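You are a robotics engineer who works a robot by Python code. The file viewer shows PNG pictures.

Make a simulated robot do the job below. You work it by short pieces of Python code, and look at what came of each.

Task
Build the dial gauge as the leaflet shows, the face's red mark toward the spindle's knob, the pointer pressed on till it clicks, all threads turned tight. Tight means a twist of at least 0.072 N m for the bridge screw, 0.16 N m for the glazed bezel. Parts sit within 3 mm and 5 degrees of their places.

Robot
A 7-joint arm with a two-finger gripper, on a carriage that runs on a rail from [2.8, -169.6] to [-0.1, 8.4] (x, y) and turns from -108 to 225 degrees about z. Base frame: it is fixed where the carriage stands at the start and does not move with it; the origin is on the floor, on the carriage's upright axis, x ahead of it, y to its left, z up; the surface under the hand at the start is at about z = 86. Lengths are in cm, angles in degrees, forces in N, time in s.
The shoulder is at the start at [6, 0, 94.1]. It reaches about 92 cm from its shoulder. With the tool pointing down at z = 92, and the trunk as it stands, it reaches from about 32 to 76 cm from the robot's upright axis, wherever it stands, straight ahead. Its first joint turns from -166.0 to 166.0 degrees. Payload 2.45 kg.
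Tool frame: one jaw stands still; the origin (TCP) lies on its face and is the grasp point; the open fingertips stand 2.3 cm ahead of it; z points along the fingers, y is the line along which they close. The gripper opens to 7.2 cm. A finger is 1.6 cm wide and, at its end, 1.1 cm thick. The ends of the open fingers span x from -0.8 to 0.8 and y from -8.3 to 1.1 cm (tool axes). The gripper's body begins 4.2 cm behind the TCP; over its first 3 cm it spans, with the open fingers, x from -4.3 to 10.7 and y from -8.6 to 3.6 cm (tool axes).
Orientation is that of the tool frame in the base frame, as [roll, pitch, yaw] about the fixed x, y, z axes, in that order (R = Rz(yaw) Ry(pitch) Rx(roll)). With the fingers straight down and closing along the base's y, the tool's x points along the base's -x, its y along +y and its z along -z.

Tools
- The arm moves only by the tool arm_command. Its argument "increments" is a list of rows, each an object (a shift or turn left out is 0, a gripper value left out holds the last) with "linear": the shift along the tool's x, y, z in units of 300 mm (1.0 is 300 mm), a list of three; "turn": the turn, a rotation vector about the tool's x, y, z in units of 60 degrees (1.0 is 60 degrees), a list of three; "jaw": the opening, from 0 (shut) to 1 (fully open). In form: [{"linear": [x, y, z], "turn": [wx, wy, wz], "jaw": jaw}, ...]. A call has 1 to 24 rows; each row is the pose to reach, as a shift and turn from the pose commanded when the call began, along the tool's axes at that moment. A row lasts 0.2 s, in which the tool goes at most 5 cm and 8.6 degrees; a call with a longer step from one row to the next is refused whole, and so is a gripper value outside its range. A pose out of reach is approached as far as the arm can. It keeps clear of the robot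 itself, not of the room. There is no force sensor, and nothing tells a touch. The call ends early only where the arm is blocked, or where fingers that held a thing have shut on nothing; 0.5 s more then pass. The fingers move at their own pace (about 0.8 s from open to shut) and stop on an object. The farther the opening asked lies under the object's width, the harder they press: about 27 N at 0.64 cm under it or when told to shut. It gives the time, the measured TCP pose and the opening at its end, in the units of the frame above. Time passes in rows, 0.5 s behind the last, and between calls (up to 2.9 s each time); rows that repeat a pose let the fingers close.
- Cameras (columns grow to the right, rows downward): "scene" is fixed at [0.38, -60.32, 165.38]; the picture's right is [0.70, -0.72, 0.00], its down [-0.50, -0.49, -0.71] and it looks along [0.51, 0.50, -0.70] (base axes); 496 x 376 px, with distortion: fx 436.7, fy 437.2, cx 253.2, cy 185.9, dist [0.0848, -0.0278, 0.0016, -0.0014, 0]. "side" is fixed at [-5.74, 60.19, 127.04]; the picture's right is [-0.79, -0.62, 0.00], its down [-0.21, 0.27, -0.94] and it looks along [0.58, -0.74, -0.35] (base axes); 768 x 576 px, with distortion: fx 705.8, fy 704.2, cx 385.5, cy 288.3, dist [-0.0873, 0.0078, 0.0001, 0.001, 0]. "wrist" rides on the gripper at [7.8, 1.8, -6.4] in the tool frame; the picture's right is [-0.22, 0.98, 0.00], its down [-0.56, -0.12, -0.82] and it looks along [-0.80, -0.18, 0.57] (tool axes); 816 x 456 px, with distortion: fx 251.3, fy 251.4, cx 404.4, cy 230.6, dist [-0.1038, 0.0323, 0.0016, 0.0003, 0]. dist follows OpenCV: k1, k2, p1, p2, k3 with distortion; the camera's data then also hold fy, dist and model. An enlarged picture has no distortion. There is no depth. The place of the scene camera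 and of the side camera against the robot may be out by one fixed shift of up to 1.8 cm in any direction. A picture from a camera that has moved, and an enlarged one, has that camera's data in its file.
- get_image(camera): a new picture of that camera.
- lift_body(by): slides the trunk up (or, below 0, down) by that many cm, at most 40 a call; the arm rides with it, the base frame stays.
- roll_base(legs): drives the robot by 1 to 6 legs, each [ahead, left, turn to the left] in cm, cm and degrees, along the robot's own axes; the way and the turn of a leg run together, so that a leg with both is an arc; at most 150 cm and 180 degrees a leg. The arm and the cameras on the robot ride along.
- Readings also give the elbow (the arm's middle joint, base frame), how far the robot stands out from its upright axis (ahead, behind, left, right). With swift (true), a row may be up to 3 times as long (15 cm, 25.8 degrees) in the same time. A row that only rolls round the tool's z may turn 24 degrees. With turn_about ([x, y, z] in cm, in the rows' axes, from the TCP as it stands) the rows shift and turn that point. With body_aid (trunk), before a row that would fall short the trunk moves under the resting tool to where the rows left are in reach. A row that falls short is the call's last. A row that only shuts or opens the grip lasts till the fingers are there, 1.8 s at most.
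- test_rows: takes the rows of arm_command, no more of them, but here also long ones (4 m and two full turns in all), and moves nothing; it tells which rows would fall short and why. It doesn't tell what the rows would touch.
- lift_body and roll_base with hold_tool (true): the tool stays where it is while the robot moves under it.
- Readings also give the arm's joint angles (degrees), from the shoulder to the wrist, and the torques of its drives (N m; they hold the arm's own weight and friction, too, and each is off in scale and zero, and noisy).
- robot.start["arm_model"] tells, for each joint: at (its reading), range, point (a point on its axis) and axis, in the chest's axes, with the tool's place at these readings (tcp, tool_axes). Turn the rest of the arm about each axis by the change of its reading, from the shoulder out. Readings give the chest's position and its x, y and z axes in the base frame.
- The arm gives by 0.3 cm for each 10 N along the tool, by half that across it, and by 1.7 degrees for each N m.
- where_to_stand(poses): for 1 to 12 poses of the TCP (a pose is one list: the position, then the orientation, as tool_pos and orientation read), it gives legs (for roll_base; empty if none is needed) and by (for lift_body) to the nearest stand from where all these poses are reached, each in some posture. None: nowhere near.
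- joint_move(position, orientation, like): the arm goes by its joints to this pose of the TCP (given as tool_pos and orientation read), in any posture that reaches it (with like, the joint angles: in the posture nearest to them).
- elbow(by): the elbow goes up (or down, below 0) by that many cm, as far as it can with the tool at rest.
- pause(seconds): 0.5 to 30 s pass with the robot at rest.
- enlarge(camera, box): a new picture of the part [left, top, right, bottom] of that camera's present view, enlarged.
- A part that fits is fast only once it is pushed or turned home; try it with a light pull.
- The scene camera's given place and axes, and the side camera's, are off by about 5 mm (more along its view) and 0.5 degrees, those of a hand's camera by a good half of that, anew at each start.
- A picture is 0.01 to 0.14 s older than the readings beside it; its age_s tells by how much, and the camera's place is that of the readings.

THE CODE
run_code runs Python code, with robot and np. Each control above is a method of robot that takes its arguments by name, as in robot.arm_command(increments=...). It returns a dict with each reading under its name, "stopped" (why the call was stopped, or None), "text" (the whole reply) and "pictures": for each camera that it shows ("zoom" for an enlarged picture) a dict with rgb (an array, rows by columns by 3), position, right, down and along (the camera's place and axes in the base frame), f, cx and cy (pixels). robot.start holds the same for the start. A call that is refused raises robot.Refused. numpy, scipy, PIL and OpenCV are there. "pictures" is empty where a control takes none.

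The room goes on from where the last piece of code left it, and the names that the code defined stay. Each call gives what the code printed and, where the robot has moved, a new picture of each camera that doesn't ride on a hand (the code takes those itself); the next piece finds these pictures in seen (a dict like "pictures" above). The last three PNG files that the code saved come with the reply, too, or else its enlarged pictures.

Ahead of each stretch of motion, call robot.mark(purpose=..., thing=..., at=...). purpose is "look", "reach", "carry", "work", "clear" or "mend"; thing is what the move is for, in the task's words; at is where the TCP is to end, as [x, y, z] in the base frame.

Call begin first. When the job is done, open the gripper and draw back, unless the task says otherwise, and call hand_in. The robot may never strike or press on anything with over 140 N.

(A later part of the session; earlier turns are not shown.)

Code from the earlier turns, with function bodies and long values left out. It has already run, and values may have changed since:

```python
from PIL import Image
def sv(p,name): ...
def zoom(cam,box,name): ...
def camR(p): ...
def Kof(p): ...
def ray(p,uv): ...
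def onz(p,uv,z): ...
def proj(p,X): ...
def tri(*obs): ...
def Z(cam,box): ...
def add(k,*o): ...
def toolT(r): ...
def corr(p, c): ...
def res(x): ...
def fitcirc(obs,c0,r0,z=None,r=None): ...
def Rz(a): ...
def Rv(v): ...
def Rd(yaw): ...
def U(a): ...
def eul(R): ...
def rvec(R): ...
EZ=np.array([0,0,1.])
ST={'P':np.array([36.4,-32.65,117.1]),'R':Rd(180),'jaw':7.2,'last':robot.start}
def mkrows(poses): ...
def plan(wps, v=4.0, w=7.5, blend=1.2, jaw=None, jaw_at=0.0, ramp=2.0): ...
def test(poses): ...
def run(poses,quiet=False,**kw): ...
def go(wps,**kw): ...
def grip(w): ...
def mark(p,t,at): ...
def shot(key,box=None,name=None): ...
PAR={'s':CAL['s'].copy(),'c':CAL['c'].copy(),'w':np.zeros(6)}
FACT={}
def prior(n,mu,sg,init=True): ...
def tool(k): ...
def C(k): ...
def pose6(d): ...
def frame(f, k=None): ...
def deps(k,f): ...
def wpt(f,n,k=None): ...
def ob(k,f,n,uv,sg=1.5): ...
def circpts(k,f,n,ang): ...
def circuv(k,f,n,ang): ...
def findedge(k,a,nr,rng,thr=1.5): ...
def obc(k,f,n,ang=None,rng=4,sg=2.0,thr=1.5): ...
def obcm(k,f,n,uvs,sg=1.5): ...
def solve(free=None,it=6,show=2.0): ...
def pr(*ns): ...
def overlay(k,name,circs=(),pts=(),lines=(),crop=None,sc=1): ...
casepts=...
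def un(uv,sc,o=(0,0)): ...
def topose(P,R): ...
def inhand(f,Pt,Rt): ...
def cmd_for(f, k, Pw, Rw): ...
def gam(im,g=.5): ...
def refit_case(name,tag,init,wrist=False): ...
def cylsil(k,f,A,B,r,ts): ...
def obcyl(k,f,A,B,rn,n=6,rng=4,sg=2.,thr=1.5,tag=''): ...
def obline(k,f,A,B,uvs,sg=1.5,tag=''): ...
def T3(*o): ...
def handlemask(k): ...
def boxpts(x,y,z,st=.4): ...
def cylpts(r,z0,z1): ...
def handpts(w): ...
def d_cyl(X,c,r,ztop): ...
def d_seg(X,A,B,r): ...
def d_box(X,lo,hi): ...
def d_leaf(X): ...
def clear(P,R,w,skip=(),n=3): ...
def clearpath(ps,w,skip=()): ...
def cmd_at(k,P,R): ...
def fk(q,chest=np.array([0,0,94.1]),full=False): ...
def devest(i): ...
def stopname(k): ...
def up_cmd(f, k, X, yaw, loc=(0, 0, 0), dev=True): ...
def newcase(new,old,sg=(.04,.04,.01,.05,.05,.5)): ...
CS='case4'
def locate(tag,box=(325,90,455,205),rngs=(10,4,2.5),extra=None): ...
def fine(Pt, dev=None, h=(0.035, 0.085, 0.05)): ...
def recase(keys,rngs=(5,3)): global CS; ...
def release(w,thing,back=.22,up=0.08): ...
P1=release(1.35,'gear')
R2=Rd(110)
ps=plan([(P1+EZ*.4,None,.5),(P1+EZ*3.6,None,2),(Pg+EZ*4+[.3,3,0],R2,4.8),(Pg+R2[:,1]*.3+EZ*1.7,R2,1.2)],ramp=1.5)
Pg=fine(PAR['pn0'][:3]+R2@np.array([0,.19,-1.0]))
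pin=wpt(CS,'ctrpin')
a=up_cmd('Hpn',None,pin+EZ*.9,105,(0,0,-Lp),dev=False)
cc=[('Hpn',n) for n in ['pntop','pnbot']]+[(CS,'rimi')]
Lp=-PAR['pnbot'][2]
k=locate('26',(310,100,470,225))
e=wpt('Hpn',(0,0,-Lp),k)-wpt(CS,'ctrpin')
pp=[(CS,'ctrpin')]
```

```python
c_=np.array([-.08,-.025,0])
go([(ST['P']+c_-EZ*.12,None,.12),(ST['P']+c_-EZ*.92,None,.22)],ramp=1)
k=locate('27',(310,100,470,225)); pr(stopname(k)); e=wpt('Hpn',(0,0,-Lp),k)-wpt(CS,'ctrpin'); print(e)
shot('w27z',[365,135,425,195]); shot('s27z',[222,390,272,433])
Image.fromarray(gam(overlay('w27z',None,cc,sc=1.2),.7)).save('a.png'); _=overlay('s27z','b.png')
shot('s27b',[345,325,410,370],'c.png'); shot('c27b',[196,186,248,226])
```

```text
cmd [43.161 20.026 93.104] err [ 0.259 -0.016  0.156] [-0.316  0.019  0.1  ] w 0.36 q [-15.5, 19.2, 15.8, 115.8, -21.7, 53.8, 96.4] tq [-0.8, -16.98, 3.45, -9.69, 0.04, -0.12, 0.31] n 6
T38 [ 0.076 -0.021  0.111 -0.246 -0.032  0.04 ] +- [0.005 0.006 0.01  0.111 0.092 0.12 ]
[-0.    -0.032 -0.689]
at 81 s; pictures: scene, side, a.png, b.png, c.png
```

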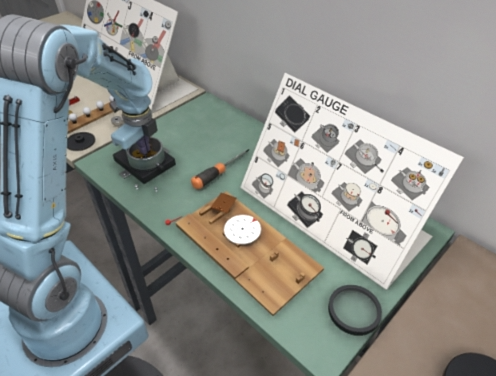

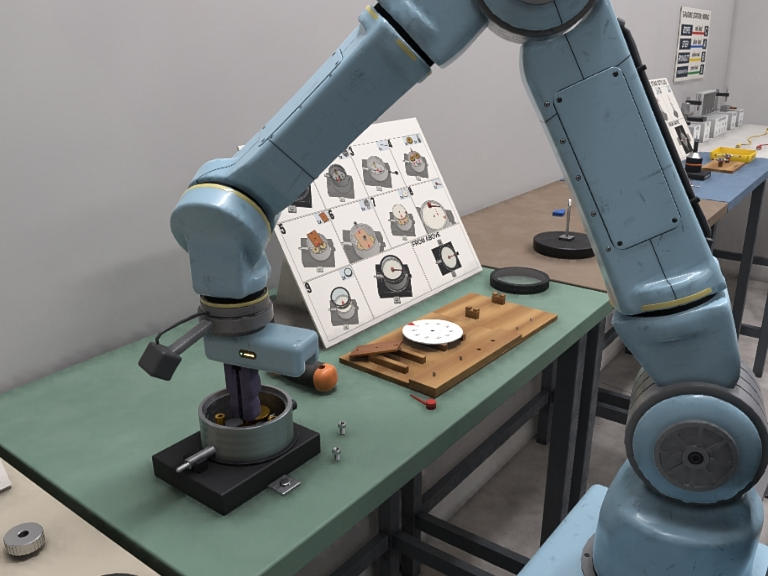

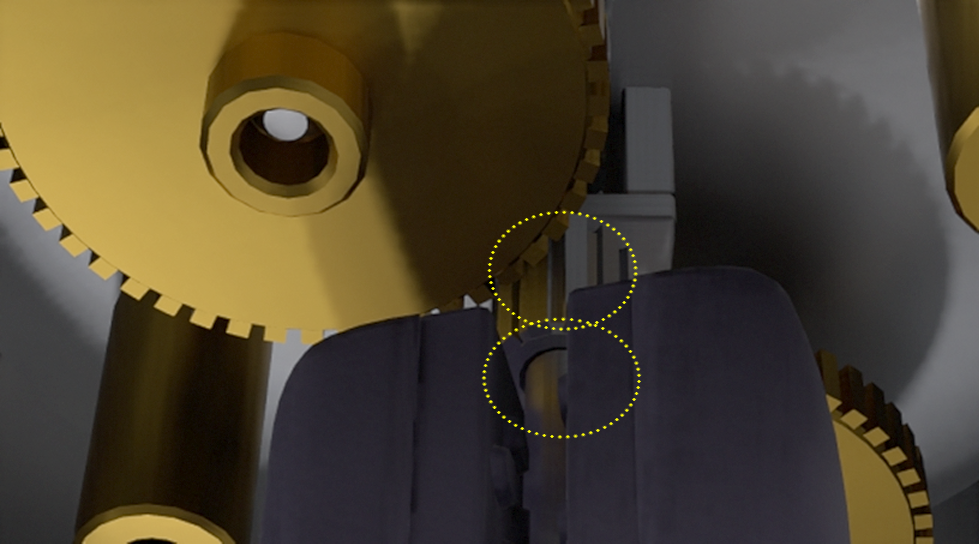

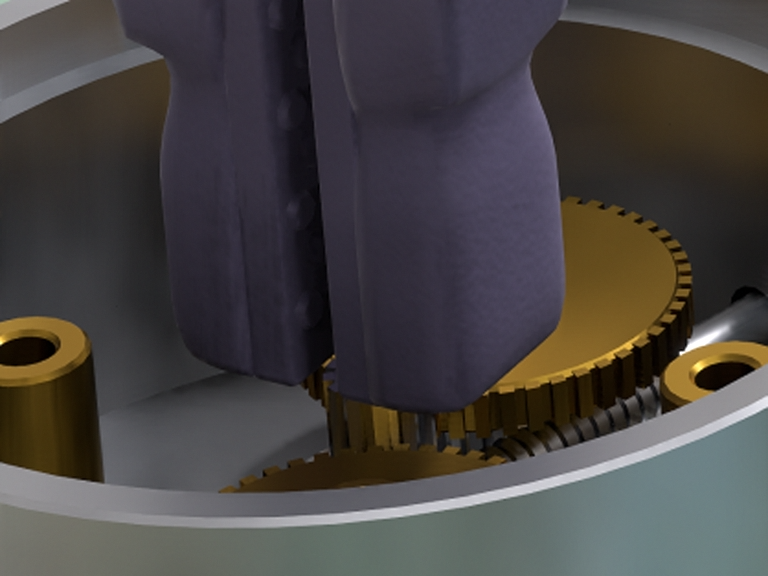

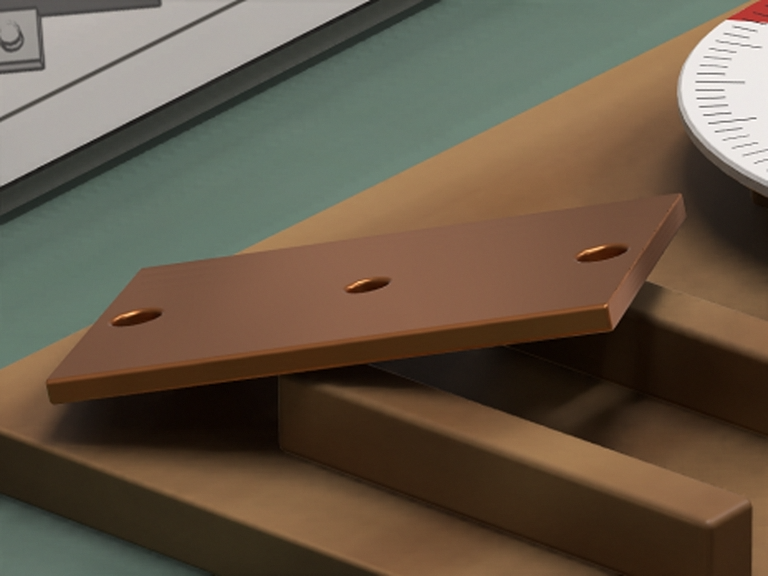

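```python
print('block top',T3(('w11',un((384,119),1.4)),('w21',un((559,212),1.4))),T3(('w11',un((499,84),1.4)),('w21',un((657,213),1.4))),T3(('w11',un((341,25),1.4)),('s11',un((503,339),1.3))))
for k in list(FACT):
    if k[0]=='pt' and k[3] in('brC','brE','brF','br1','br2','br4'): FACT.pop(k)
xb=PAR['brE']-PAR['brF']; xb/=np.linalg.norm(xb); yb=PAR['br1']-PAR['br2']; yb-=xb*(yb@xb); yb/=np.linalg.norm(yb); Rb=np.c_[xb,yb,np.cross(xb,yb)]; print(Rb)
prior('bg0',topose(PAR['brC'],Rb),[1,1,1,5,5,5])
bp={'bE':(2.69,0,0),'bF':(-2.69,0,0),'b1':(-3.25,2.05,0),'b2':(-3.25,-2.05,0),'b3':(3.25,-2.05,0),'b4':(3.25,2.05,0),'b3b':(3.25,-2.05,-.25),'b2b':(-3.25,-2.05,-.25)}
for n,p in bp.items(): prior(n,p,[.3,.002 if n in('bE','bF') else .3,.1 if n[-1]=='b' else .002])
FACT['brsym']=(list(bp),lambda:np.r_[PAR['bE']+PAR['bF'],PAR['b1']+PAR['b3'],PAR['b2']+PAR['b4'],PAR['b1']-PAR['b2']*[1,-1,1],PAR['b3b'][:2]-PAR['b3'][:2],PAR['b2b']-PAR['b3b']*[-1,1,1]]/.012,False)
O={'s27b':{'o0':(367,285),'bE':(602,253),'bF':(137,318),'b1':(141,268),'b2':(47,383),'b3':(609,307),'b4':(683,194),'b3b':(611,331),'b2b':(50,404)},
'w_face':{'o0':(588,244),'bE':(594,185),'bF':(583,295),'b1':(519,332),'b2':(650,271),'b4':(520,212)},'c_tray':{'o0':(285,89),'bE':(269,114),'b4':(299,131)},'w8':{'bF':(660,423),'b2':(654,371)}}
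for k,d in O.items():
    for n,uv in d.items(): ob(k,'bg0',n,uv,2.2 if k=='s27b' else 1.5)
solve(['bg0']+list(bp)); pr('bg0','bE','b3','b3b')
BL=[('b1','b2'),('b2','b3'),('b3','b4'),('b4','b1')]
_=overlay('c27b','a.png',pts=[('bg0',n) for n in bp]+[('bg0','o0')],sc=2)
print(T3(('s27b',(279,376)),('c27b',(300,160))))
for n in bp: print(n,wpt('bg0',n))
print(onz(C('s27b'),[(279,376),(365,365),(712,525),(750,502),(650,283),(510,345),(767,325)],87.72))
print(np.degrees(np.arctan2(*(wpt(CS,'postR')-wpt(CS,'postL'))[1::-1])))
```

```text
block top (array([42.589, 19.713, 89.906]), array([0.006, 0.006])) (array([43.748, 19.747, 89.911]), array([0.004, 0.004])) (array([42.917, 20.678, 90.394]), array([0.284, 0.284]))
[[-0.867  0.428  0.256]
 [-0.443 -0.896 -0.001]
 [ 0.229 -0.114  0.967]]
big ('pt', 'w8', 'bg0', 'bF') [-1.1    2.281]
bg0 [  46.979   -5.588   87.975    0.339   14.546 -153.817] +- [0.012 0.013 0.012 0.359 0.235 0.235]
bE [2.7 0.  0. ] +- [0.018 0.002 0.002]
b3 [ 3.195 -2.067 -0.   ] +- [0.015 0.024 0.002]
b3b [ 3.193 -2.068 -0.269] +- [0.015 0.027 0.024]
(array([48.141, -5.47 , 86.575]), array([0.021, 0.021]))
bE [44.633 -6.782 88.577]
bF [49.326 -4.395 87.373]
b1 [50.637 -6.03  87.023]
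b2 [48.875 -2.322 87.503]
b3 [43.321 -5.146 88.927]
b4 [45.082 -8.856 88.447]
b3b [43.256 -5.143 88.666]
b2b [48.805 -2.321 87.245]
[[46.638 -3.624 87.72 ]
 [46.07  -4.409 87.72 ]
 [40.763 -3.571 87.72 ]
 [40.767 -4.248 87.72 ]
 [44.879 -7.994 87.72 ]
 [45.128 -5.771 87.72 ]
 [43.199 -7.895 87.72 ]]
-146.475308507681
at 81 s; pictures: a.png
```

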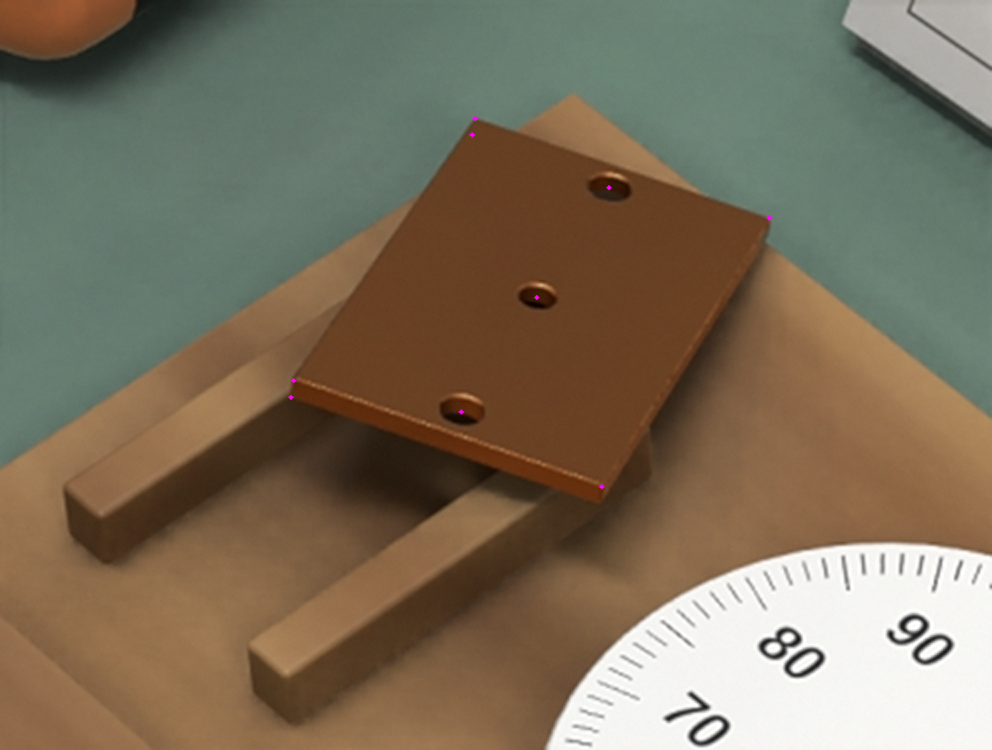

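```python
for n,uv in {'o0':(537,296),'bE':(462,409),'bF':(609,186),'b1':(770,219),'b2':(475,119),'b4':(603,485)}.items(): ob('c27b','bg0',n,un(uv,2))
solve(['bg0']+list(bp))
P1=release(1.3,'pinion')
Pb,Rb=frame('bg0'); R2=Rb@Rd(0); Pg=Pb+R2@np.array([0,2.10,-2.0]); print(eul(R2),Pg)
mark('reach','bridge',Pg)
ps=plan([(P1+EZ*.3,None,.4),(P1+EZ*3.2,None,1.5),(Pg+R2@np.array([0,.35,-5]),R2,3.5),(Pg+R2@np.array([0,.35,-1.4]),R2,1.3)],w=8.3,ramp=1.5,jaw=4.9,jaw_at=.4)
print(clearpath(ps[5:],4.9,('bridge',)),test(ps)); run(ps)
shot('w28',[250,75,460,225]); shot('s28',[335,300,435,375]); shot('s28c',[190,365,305,450],'c.png')
pp=[('bg0',n) for n in bp]+[('bg0','o0'),('T','fixA')]
overlay('w28','a.png',pts=pp,sc=1.4); _=overlay('s28','b.png',pts=pp)
```

```text
big ('pt', 'w8', 'bg0', 'bF') [-1.004  2.269]
[ 173.174  -12.927 -153.043] [46.592 -3.718 90.154]
((1.09, 'mov', 'tray'), 14) every row is in reach
cmd [46.796 -3.411 91.549] err [0.064 0.021 0.141] [-0.011 -0.036 -0.251] w 4.89 q [27.7, 27.1, 30.6, 111.1, -34.2, 71.7, -35.3] tq [-0.75, -20.7, 5.1, -10.31, -0.03, 0.02, 0.28] n 20
at 86 s; pictures: scene, side, c.png, a.png, b.png
```

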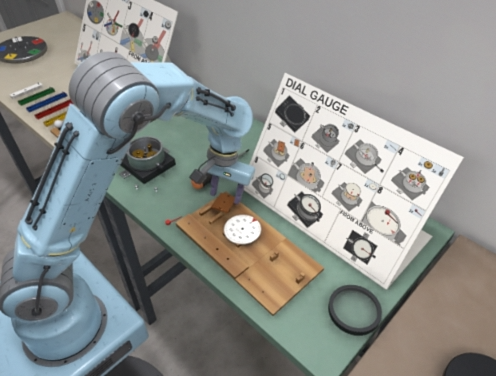

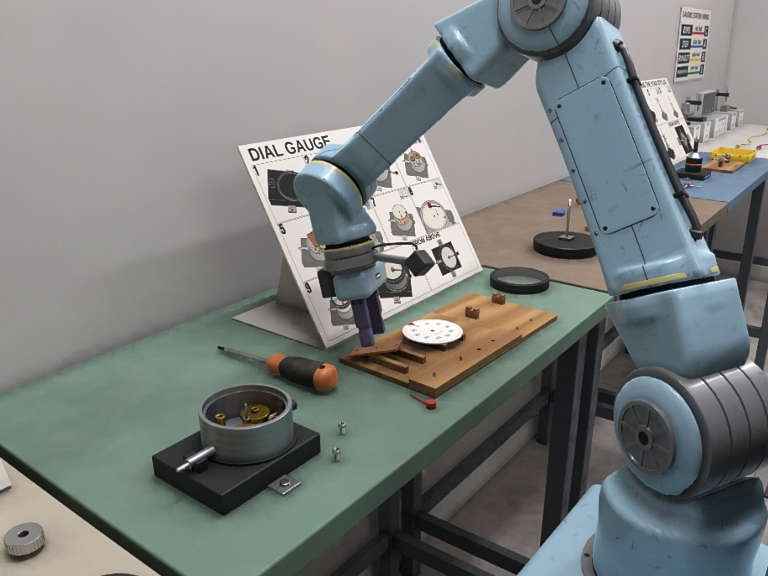

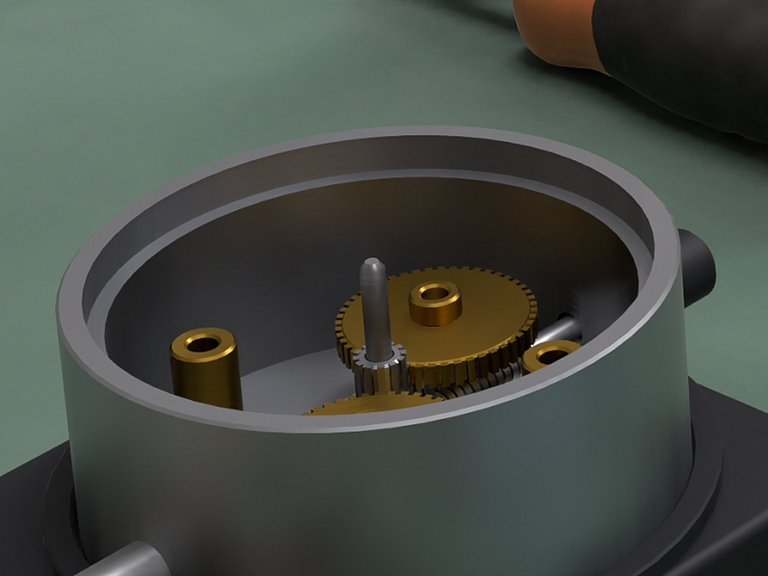

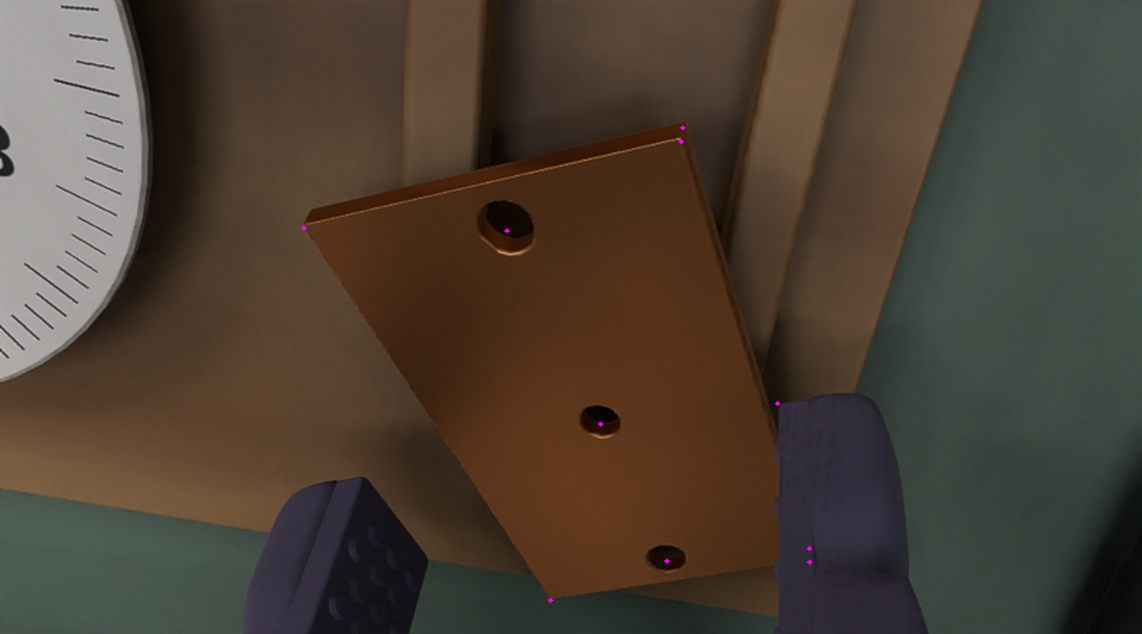

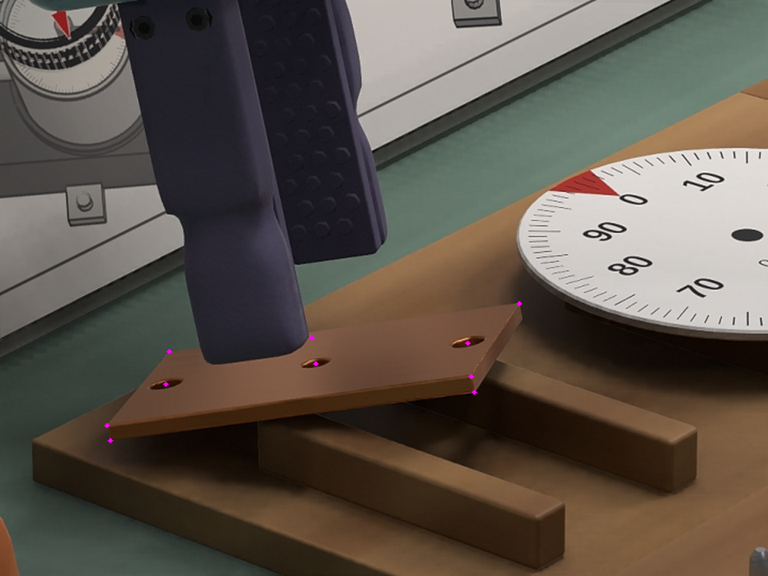

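```python
for n,uv in {'o0':(600,421),'bE':(507,228),'bF':(666,558),'b1':(550,598),'b3':(682,138),'b4':(304,226)}.items(): ob('w28','bg0',n,un(uv,1.4))
solve(['bg0',stopname('w28')]+list(bp)); pr('bg0',stopname('w28'))
shot('w28f',[60,30,300,200]); shot('c28c',[115,122,179,170])
recase(['s28c','c28c']); pr(CS)
Pb,Rb=frame('bg0'); R2=Rb@Rd(0); Pg=fine(Pb+R2@np.array([0,2.10,-2.0])); R2=Rv(PAR[stopname('w28')][3:]).T@R2
go([(Pg+R2@np.array([0,.22,-.2]),R2,.55),(Pg,R2,.2)],ramp=1)
grip(0)
prior('Hbg',[0,-2.02,2.0,0,0,0],[.15,.05,.1,2,2,1])
yb_=np.degrees(np.arctan2(*(wpt(CS,'postR')-wpt(CS,'postL'))[1::-1]))
Rt=Rd(yb_); Pt=wpt(CS,(0,0,3.95+.3+.9))-Rt@PAR['Hbg'][:3]
mark('carry','bridge',Pt-EZ*2.5)
go([(ST['P']+EZ*1.2,None,.7),(ST['P']+EZ*5+[-.5,2,0],None,2.5),(Pt+EZ*1.5,Rt,3.5),(Pt,Rt,.8)],ramp=1.5)
k=locate('29',(260,75,470,225)); shot('s29',[190,355,305,450]); shot('c29',[115,122,179,170])
cc=[(CS,'rimi')]; pp=[('Hbg',n) for n in bp]+[('Hbg','o0'),(CS,(0,0,3.95)),(CS,'postR'),(CS,'postL')]
overlay('w29','a.png',cc,pp,sc=1.4); overlay('s29','b.png',cc,pp,sc=1.3); _=overlay('c28c','c.png',cc,pp[-3:],sc=2)
```

```text
big ('pt', 'w8', 'bg0', 'bF') [-1.126  2.319]
bg0 [  46.982   -5.591   87.975    0.269   14.582 -153.834] +- [0.009 0.01  0.01  0.301 0.203 0.169]
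T40 [ 0.039 -0.022  0.048  0.041  0.019 -0.159] +- [0.019 0.015 0.032 0.117 0.115 0.11 ]
case7 [43.116 19.955 88.438 -0.114 -0.055 91.64 ] +- [0.009 0.008 0.005 0.042 0.042 0.699]
cmd [46.548 -3.797 90.102] err [0.052 0.007 0.048] [ 0.111  0.123 -0.021] w 4.89 q [27.8, 28.1, 30.1, 112.6, -34.2, 68.9, -34.4] tq [-0.88, -21.26, 5.68, -10.47, -0.19, 0.09, 0.32] n 5
cmd [46.548 -3.797 90.102] err [ 0.052 -0.083  0.008] [ 0.157  0.034 -0.021] w 4.16 q [27.8, 28.1, 30.1, 112.5, -34.2, 68.9, -34.5] tq [-0.97, -21.21, 5.44, -9.47, -0.1, 0.09, 0.3] n 1
cmd [41.995 21.649 95.588] err [-0.045  0.011 -0.088] [ 0.002  0.361 -0.246] w 4.16 q [1.2, 20.1, 40.0, 114.4, -32.2, 60.0, -2.3] tq [-0.32, -18.33, 5.35, -11.18, -0.09, -0.09, 0.27] n 14
at 91 s; pictures: scene, side, a.png, b.png, c.png
```

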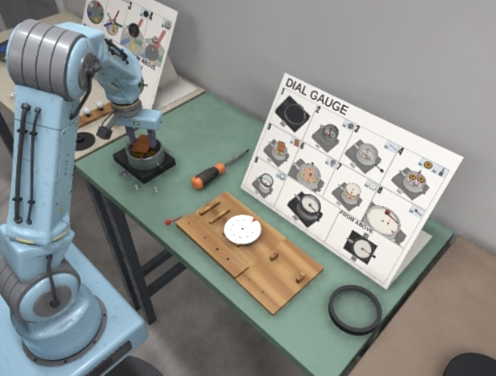

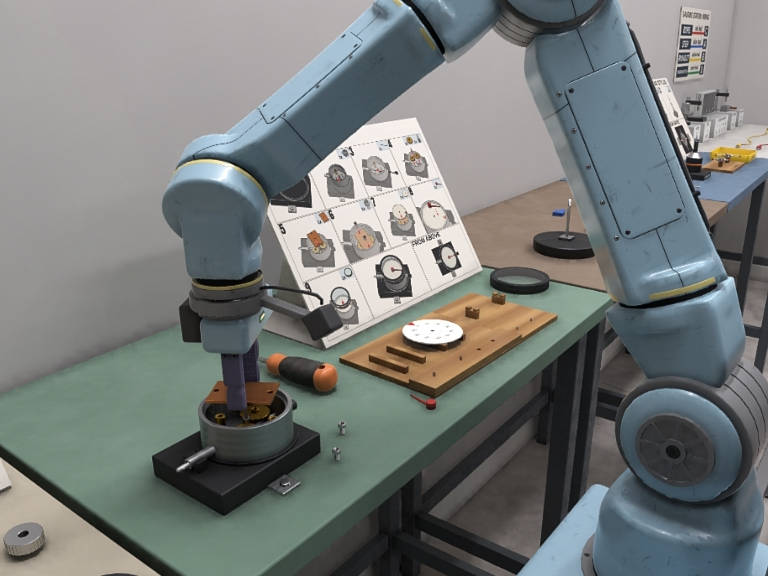

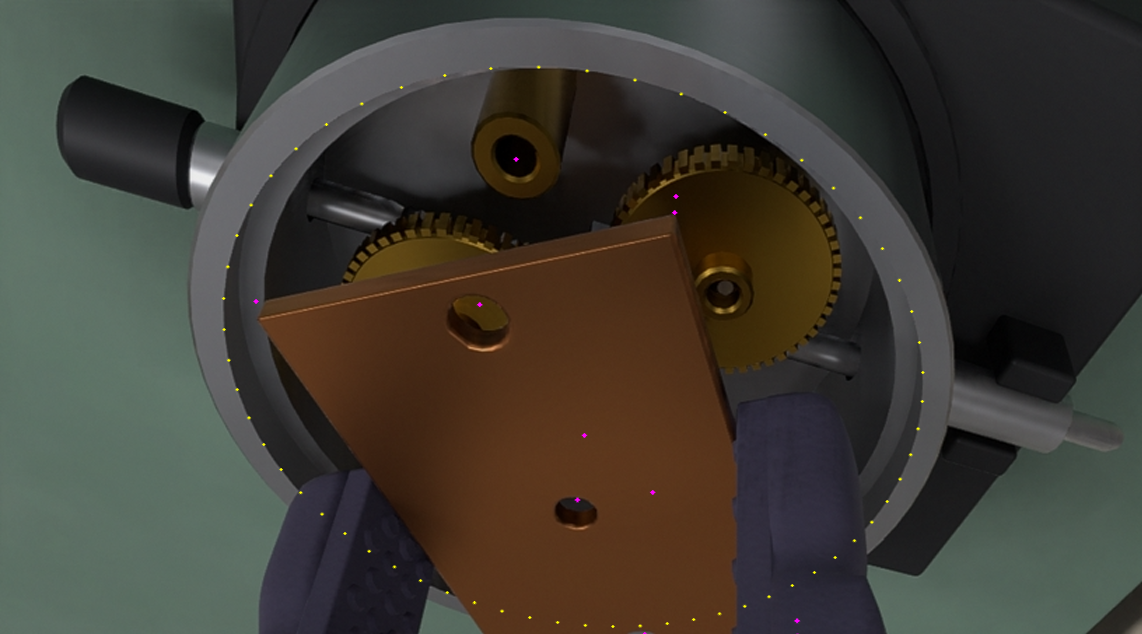

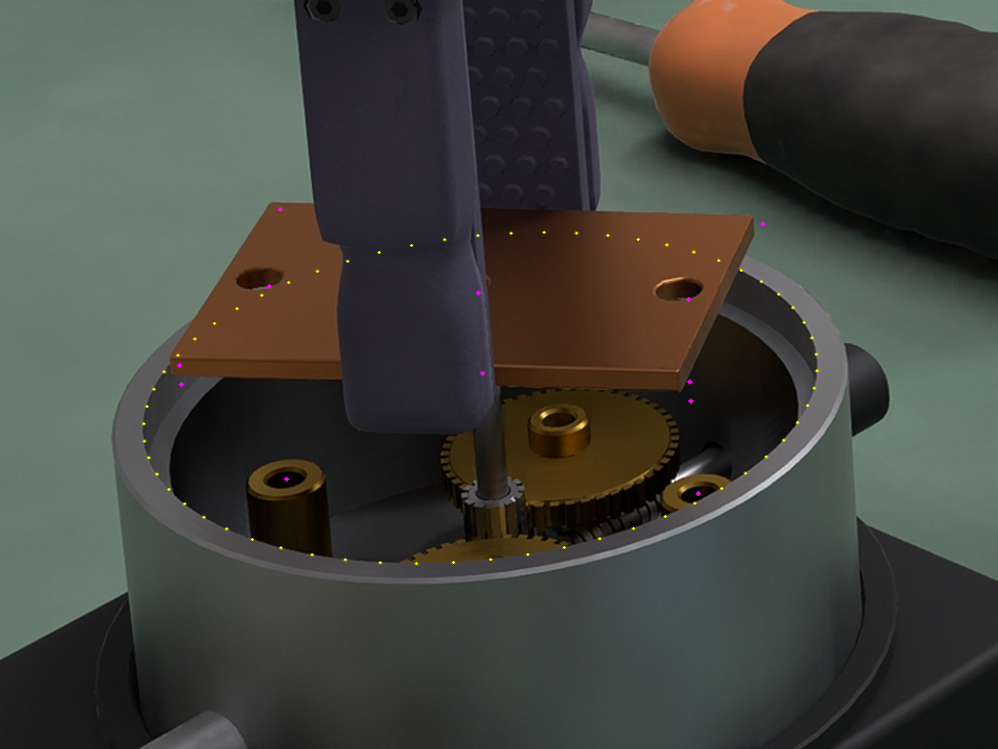

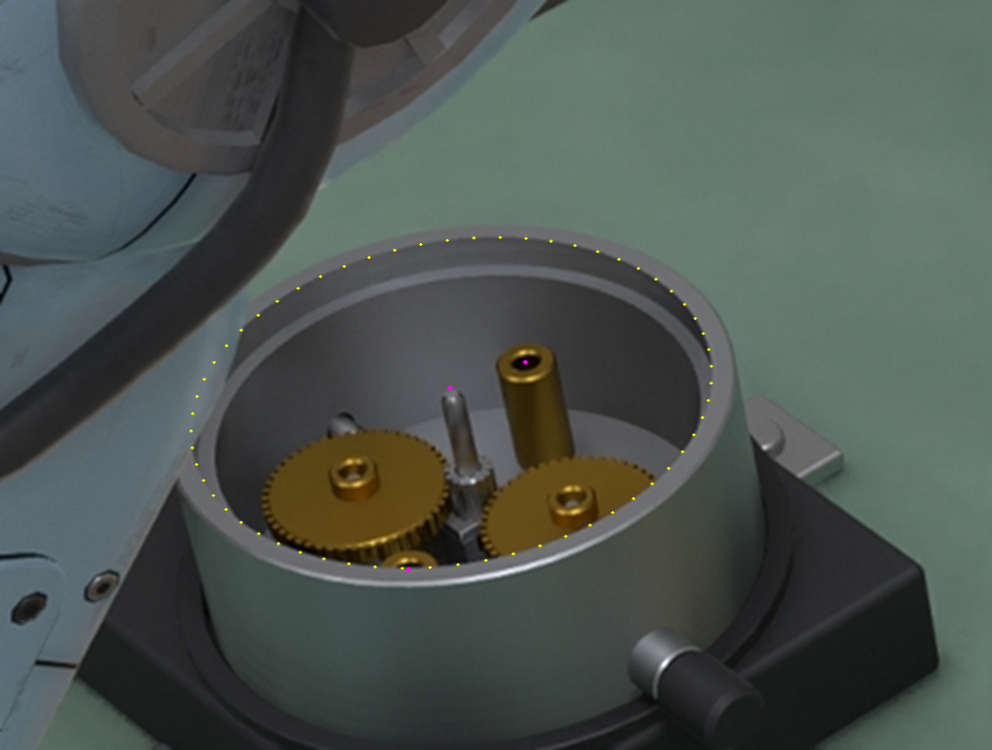

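```python
for n,uv in {'o0':(576,513),'bE':(479,322),'b3':(671,233),'b4':(259,320)}.items(): ob('w29','Hbg',n,un(uv,1.4))
for n,uv in {'bF':(259,278),'bE':(679,290),'b1':(271,203),'b2':(170,358),'b3':(680,371),'b4':(753,215)}.items(): ob('s29','Hbg',n,un(uv,1.3))
ob('w29',CS,'postR',un((516,156),1.4)); ob('s29',CS,'postL',un((286,479),1.3)); ob('s29',CS,'postR',un((698,492),1.3)); ob('c28c',CS,'postL',un((525,362),2)); ob('w29',CS,'pinnear',un((725,288),1.4))
prior('shaft',(0,0,3.9),[.15,.15,.2]); ob('s28c',CS,'shaft',(372,261)); ob('c28c',CS,'shaft',un((453,392),2))
solve(['Hbg','shaft',CS,stopname('w29')]); pr('Hbg','shaft',CS,stopname('w29'))
yb_=np.degrees(np.arctan2(*(wpt(CS,'postR')-wpt(CS,'postL'))[1::-1])); print(yb_,topose(*frame('Hbg','w29')),wpt(CS,'shaft'))
sh=wpt(CS,'shaft')
a=cmd_for('Hbg','w29',sh+EZ*.5,Rz(yb_)); dv=PAR[stopname('w29')][:3]
go([(fine(a[0]+dv)-[.04,.01,.02],a[1],.4)],ramp=1)
k=locate('30',(260,75,470,225)); pr(stopname(k)); print(wpt('Hbg',(0,0,-.3),k)-sh,topose(*frame('Hbg',k)))
_=overlay(k,'a.png',cc,[('Hbg','o0')],sc=1.4)
```

```text
Hbg [-0.127 -2.06   1.913 -0.202 -0.227  0.159] +- [0.014 0.018 0.02  0.351 0.239 0.234]
shaft [-0.028 -0.003  3.816] +- [0.033 0.036 0.032]
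case7 [43.115 19.955 88.438 -0.113 -0.058 91.586] +- [0.008 0.007 0.005 0.041 0.041 0.341]
T43 [-0.05   0.01  -0.022  0.006  0.254 -0.066] +- [0.011 0.011 0.015 0.102 0.106 0.114]
-146.50770778877472 [  43.179   20.011   93.648    0.049    0.555 -146.361] [43.114 19.935 92.254]
cmd [41.823 21.515 94.589] err [ 0.057  0.095 -0.019] [ 0.131  0.249 -0.099] w 4.16 q [0.7, 20.4, 39.4, 115.9, -32.5, 57.3, -0.4] tq [-0.18, -18.34, 5.23, -11.48, -0.13, -0.15, 0.28] n 4
T44 [ 0.017  0.029 -0.004  0.08   0.161 -0.006] +- [0.009 0.008 0.014 0.102 0.111 0.119]
[-0.021 -0.039  0.125] [  43.092   19.895   92.68     0.075   -0.092 -146.448]
at 93 s; pictures: scene, side, a.png
```

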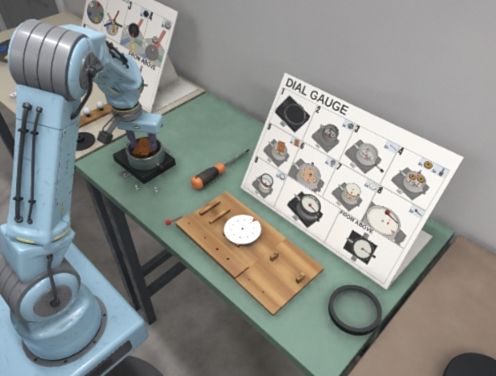

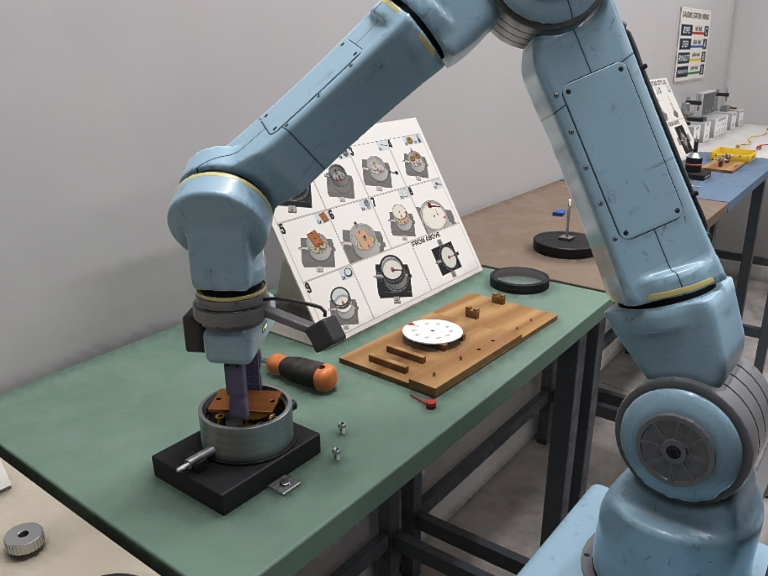

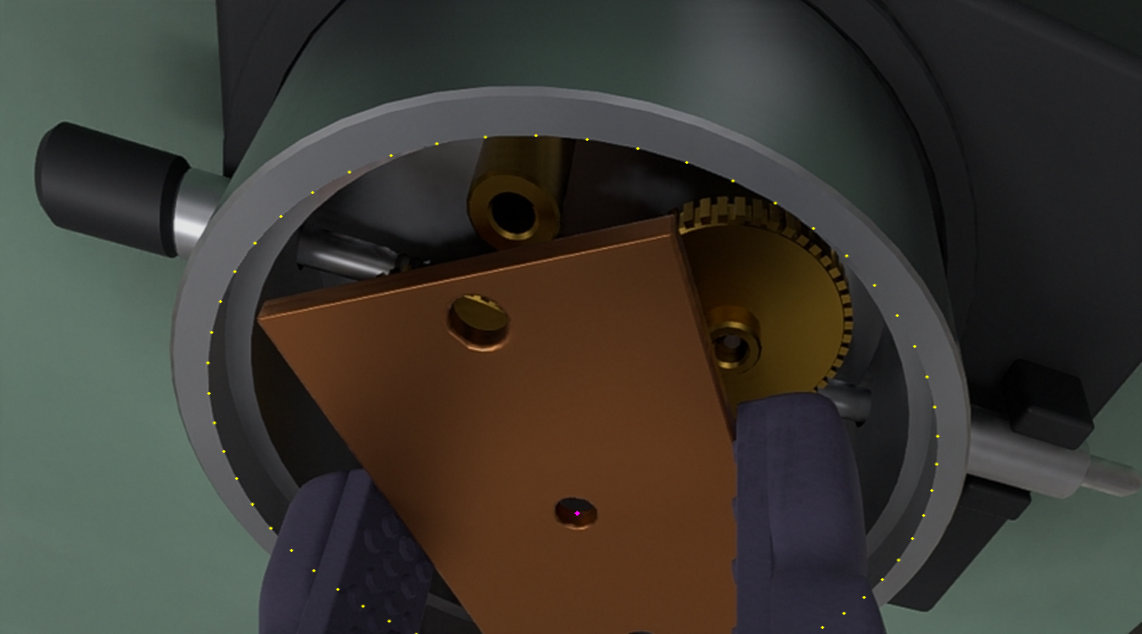

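```python
c_=np.array([0.0,.05,0])
go([(ST['P']+c_*.7-EZ*.45,None,.2),(ST['P']+c_-EZ*1.72,None,.4)],ramp=1)
k=locate('31',(260,85,470,235)); pr(stopname(k)); print(wpt('Hbg','bE',k)-wpt(CS,'postR'),wpt('Hbg','bF',k)-wpt(CS,'postL'))
_=overlay(k,'a.png',cc,[(CS,PAR['postR']+[0,0,.3]),(CS,PAR['postL']+[0,0,.3])],sc=1.4)
shot('s31',[195,380,300,450]); _=overlay('s31','b.png',cc,[(CS,PAR['postR']+[0,0,.3]),(CS,PAR['postL']+[0,0,.3])],sc=1.3)
```

```text
cmd [41.823 21.565 92.869] err [ 0.077 -0.005  0.091] [ 0.131  0.249 -0.099] w 4.16 q [-0.3, 21.9, 38.4, 117.1, -33.2, 54.4, 1.9] tq [-1.47, -16.28, 4.52, -9.02, -0.25, -0.15, 0.33] n 7
T45 [ 0.032 -0.04   0.128  0.096  0.174 -0.031] +- [0.008 0.006 0.012 0.098 0.108 0.119]
[-0.017 -0.093  0.338] [ 0.002 -0.077  0.354]
at 94 s; pictures: scene, side, a.png, b.png
```

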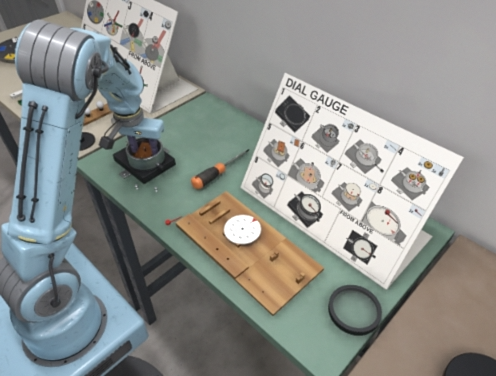

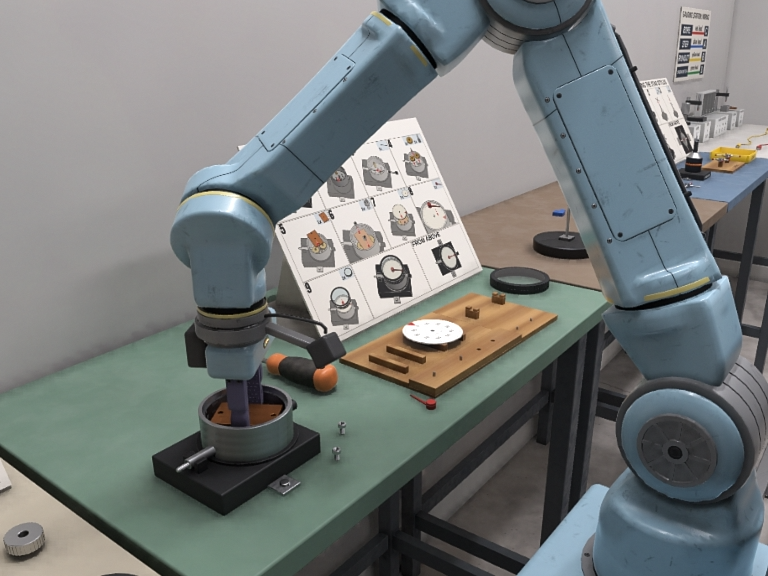

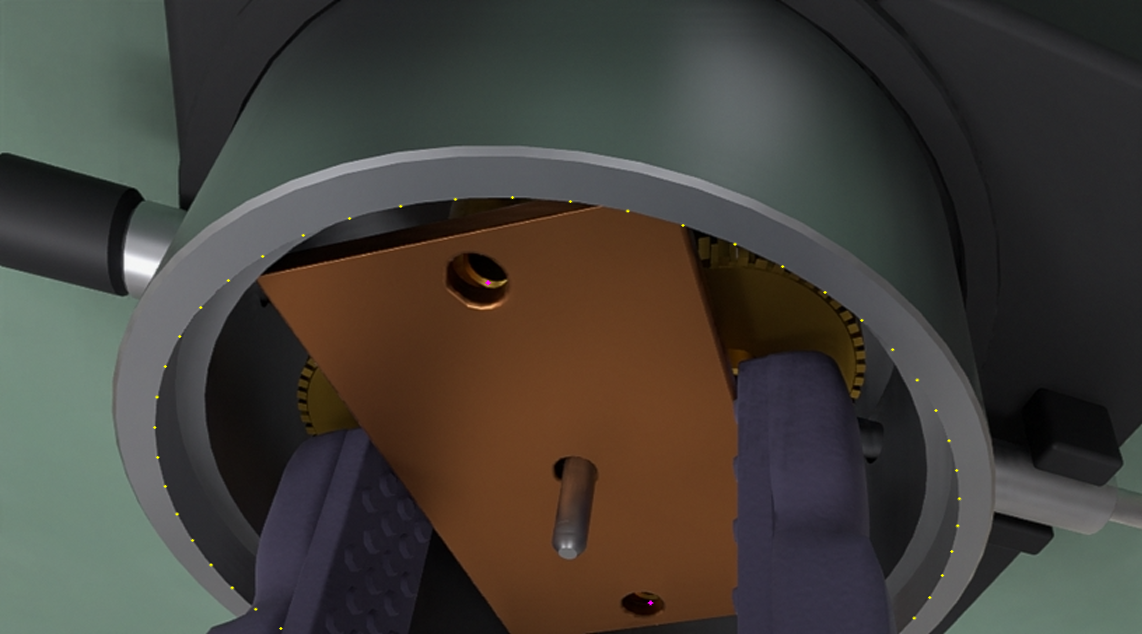

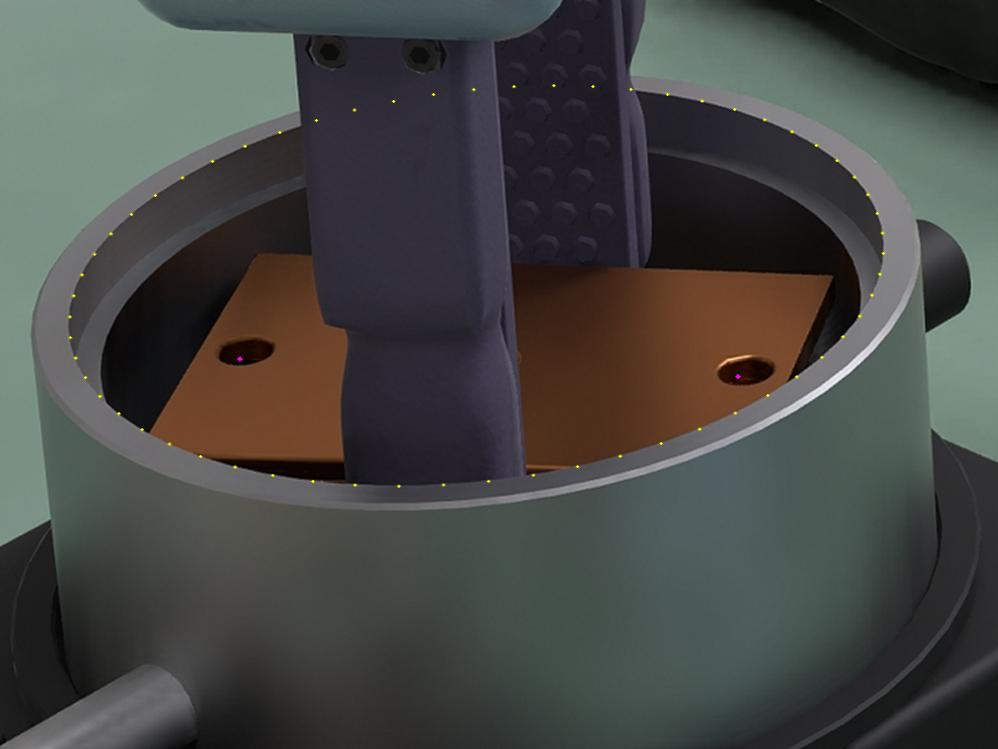

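```python
go([(ST['P']+[-.01,.125,.07],None,.1)],ramp=.7)
k=locate('32',(260,85,470,235)); pr(stopname(k)); print(wpt('Hbg','bE',k)-wpt(CS,'postR'),wpt('Hbg','bF',k)-wpt(CS,'postL'))
_=overlay(k,'a.png',cc,[(CS,PAR['postR']+[0,0,.3]),(CS,PAR['postL']+[0,0,.3])],sc=1.4)
shot('s32s',[310,415,378,466],'b.png'); pr('screw1','screw2')
```

```text
cmd [41.813 21.69  92.939] err [ 0.107 -0.09   0.181] [0.047 0.194 0.001] w 4.16 q [-0.5, 21.9, 38.4, 117.0, -33.3, 54.6, 2.1] tq [-1.85, -17.34, 5.12, -9.55, -0.17, -0.2, 0.3] n 3
T46 [ 0.049 -0.08   0.068  0.056  0.177 -0.019] +- [0.008 0.006 0.012 0.099 0.108 0.119]
[-0.01  -0.011  0.35 ] [0.009 0.007 0.364]
screw1 [35.862 14.703 87.262] +- [0.026 0.045 0.048]
screw2 [38.757 10.626 87.267] +- [0.019 0.021 0.026]
at 95 s; pictures: scene, side, a.png, b.png
```

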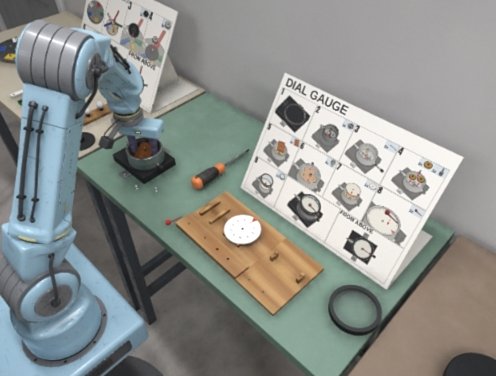

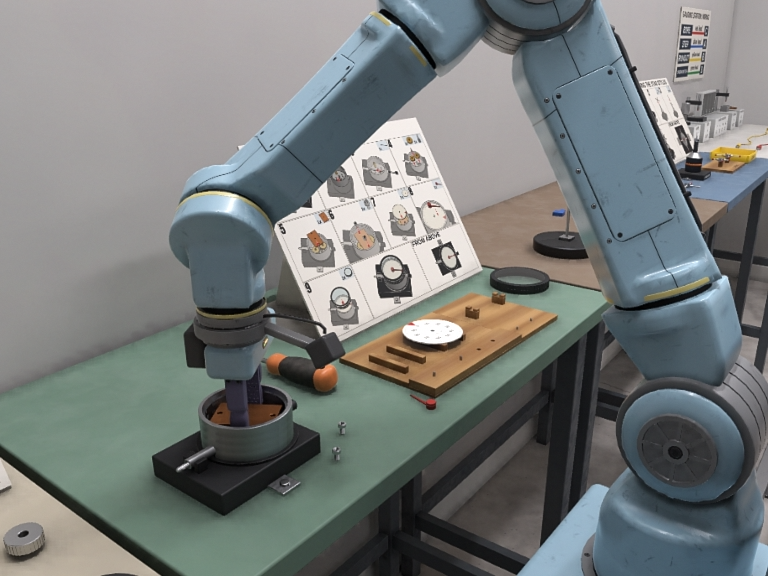

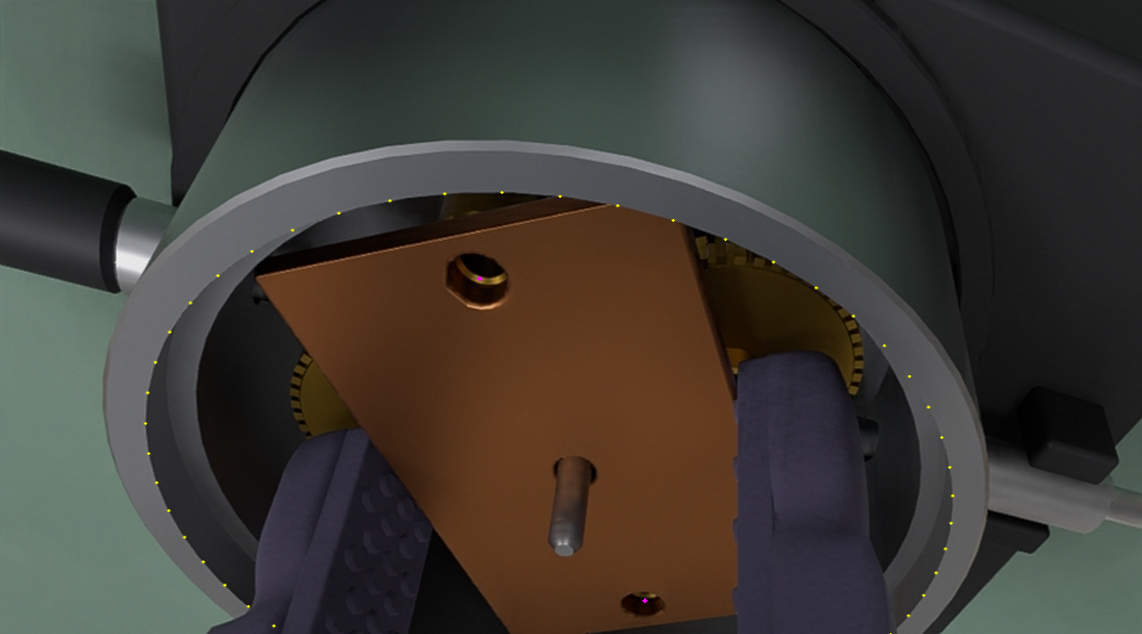

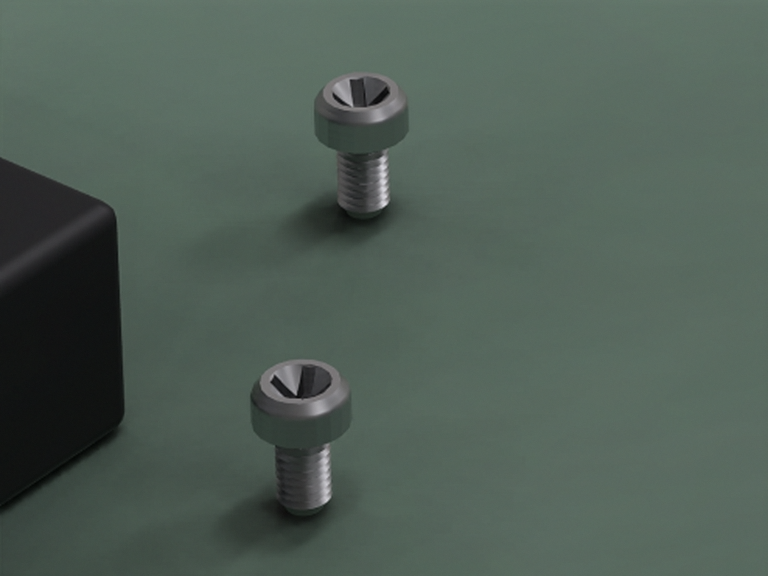

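```python
prior('sc2',np.r_[PAR['screw2'],0,0,0],[.3,.3,.3,.2,.2,.01]); prior('sc1',np.r_[PAR['screw1'],0,0,0],[.3,.3,.3,.2,.2,.01])
FACT['sc12']=(['sc1','sc2','screw1','screw2'],lambda:np.r_[PAR['sc1'][:3]-PAR['screw1'],PAR['sc2'][:3]-PAR['screw2'],PAR['sc1'][2]-PAR['sc2'][2]]/.012,False)
prior('stop',(0,0,0,.365),[.001,.001,.001,.05]); prior('shb',(0,0,-.48,.45),[.001,.001,.1,.02]); prior('stip',(0,0,-1.33,.17),[.001,.001,.1,.02]); prior('rsh',[.45],[.05]); prior('rss',[.245],[.03])
ob('s32s','sc2','o0',(361,92)); ob('s32s','sc1','o0',(301,382)); obcm('s32s','sc1','stop',[(260,384),(342,380),(301,359),(302,404)]); obcm('s32s','sc1','shb',[(303,449)],2); obcm('s32s','sc2','shb',[(362,153)],2); obcm('s32s','sc1','stip',[(305,516)],2); obcm('s32s','sc2','stip',[(364,219)],2)
solve(show=4.5)
for f in['sc1','sc2']: obcyl('s32s',f,(0,0,-.4),(0,0,-.2),'rsh',2,4); obcyl('s32s',f,(0,0,-1.15),(0,0,-.85),'rss',3,4)
solve(show=4.5); pr('sc1','sc2','stop','shb','stip','rsh','rss')
P1=release(4.6,'bridge',back=.25)
R2=Rd(235); Pg=PAR['sc2'][:3]+R2@np.array([-.35,.47,-1.88])
mark('reach','bridge screw',Pg)
ps=plan([(P1+EZ*.25,None,.3),(P1+EZ*3.4,None,1.5),(Pg+R2@np.array([0,.25,-6]),R2,3),(Pg+R2@np.array([0,.25,-1.2]),R2,1.5)],ramp=1.5,jaw=1.5,jaw_at=.35)
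print(clearpath(ps[4:],1.5,('screw2',))); run(ps)
shot('w33',[355,105,435,185]); shot('s33',[310,385,385,450]); shot('s33c',[195,380,300,450],'c.png')
cc=[('sc2',n) for n in ['stop']]
overlay('w33','a.png',cc,sc=1.2); _=overlay('s33','b.png',cc,[('T','fixA'),('T','fixB')])
```

```text
sc1 [35.859 14.722 87.26   0.026 -0.027  0.   ] +- [0.019 0.02  0.024 0.195 0.194 0.01 ]
sc2 [38.747 10.616 87.26   0.028 -0.028  0.   ] +- [0.018 0.019 0.023 0.196 0.196 0.01 ]
stop [-0.    -0.     0.     0.369] +- [0.001 0.001 0.001 0.009]
shb [ 0.    -0.    -0.412  0.448] +- [0.001 0.001 0.021 0.02 ]
stip [ 0.    -0.    -1.307  0.169] +- [0.001 0.001 0.021 0.02 ]
rsh [0.454] +- [0.007]
rss [0.238] +- [0.006]
((1.37, 'fix', 'case'), 1)
cmd [38.358 11.316 90.34 ] err [-0.008  0.044  0.   ] [ 0.106 -0.197 -0.2  ] w 1.42 q [15.4, 15.7, 40.1, 132.7, -28.0, 42.1, -28.3] tq [-1.87, -13.81, 4.22, -9.38, -0.2, -0.21, 0.3] n 12
at 99 s; pictures: scene, side, c.png, a.png, b.png
```

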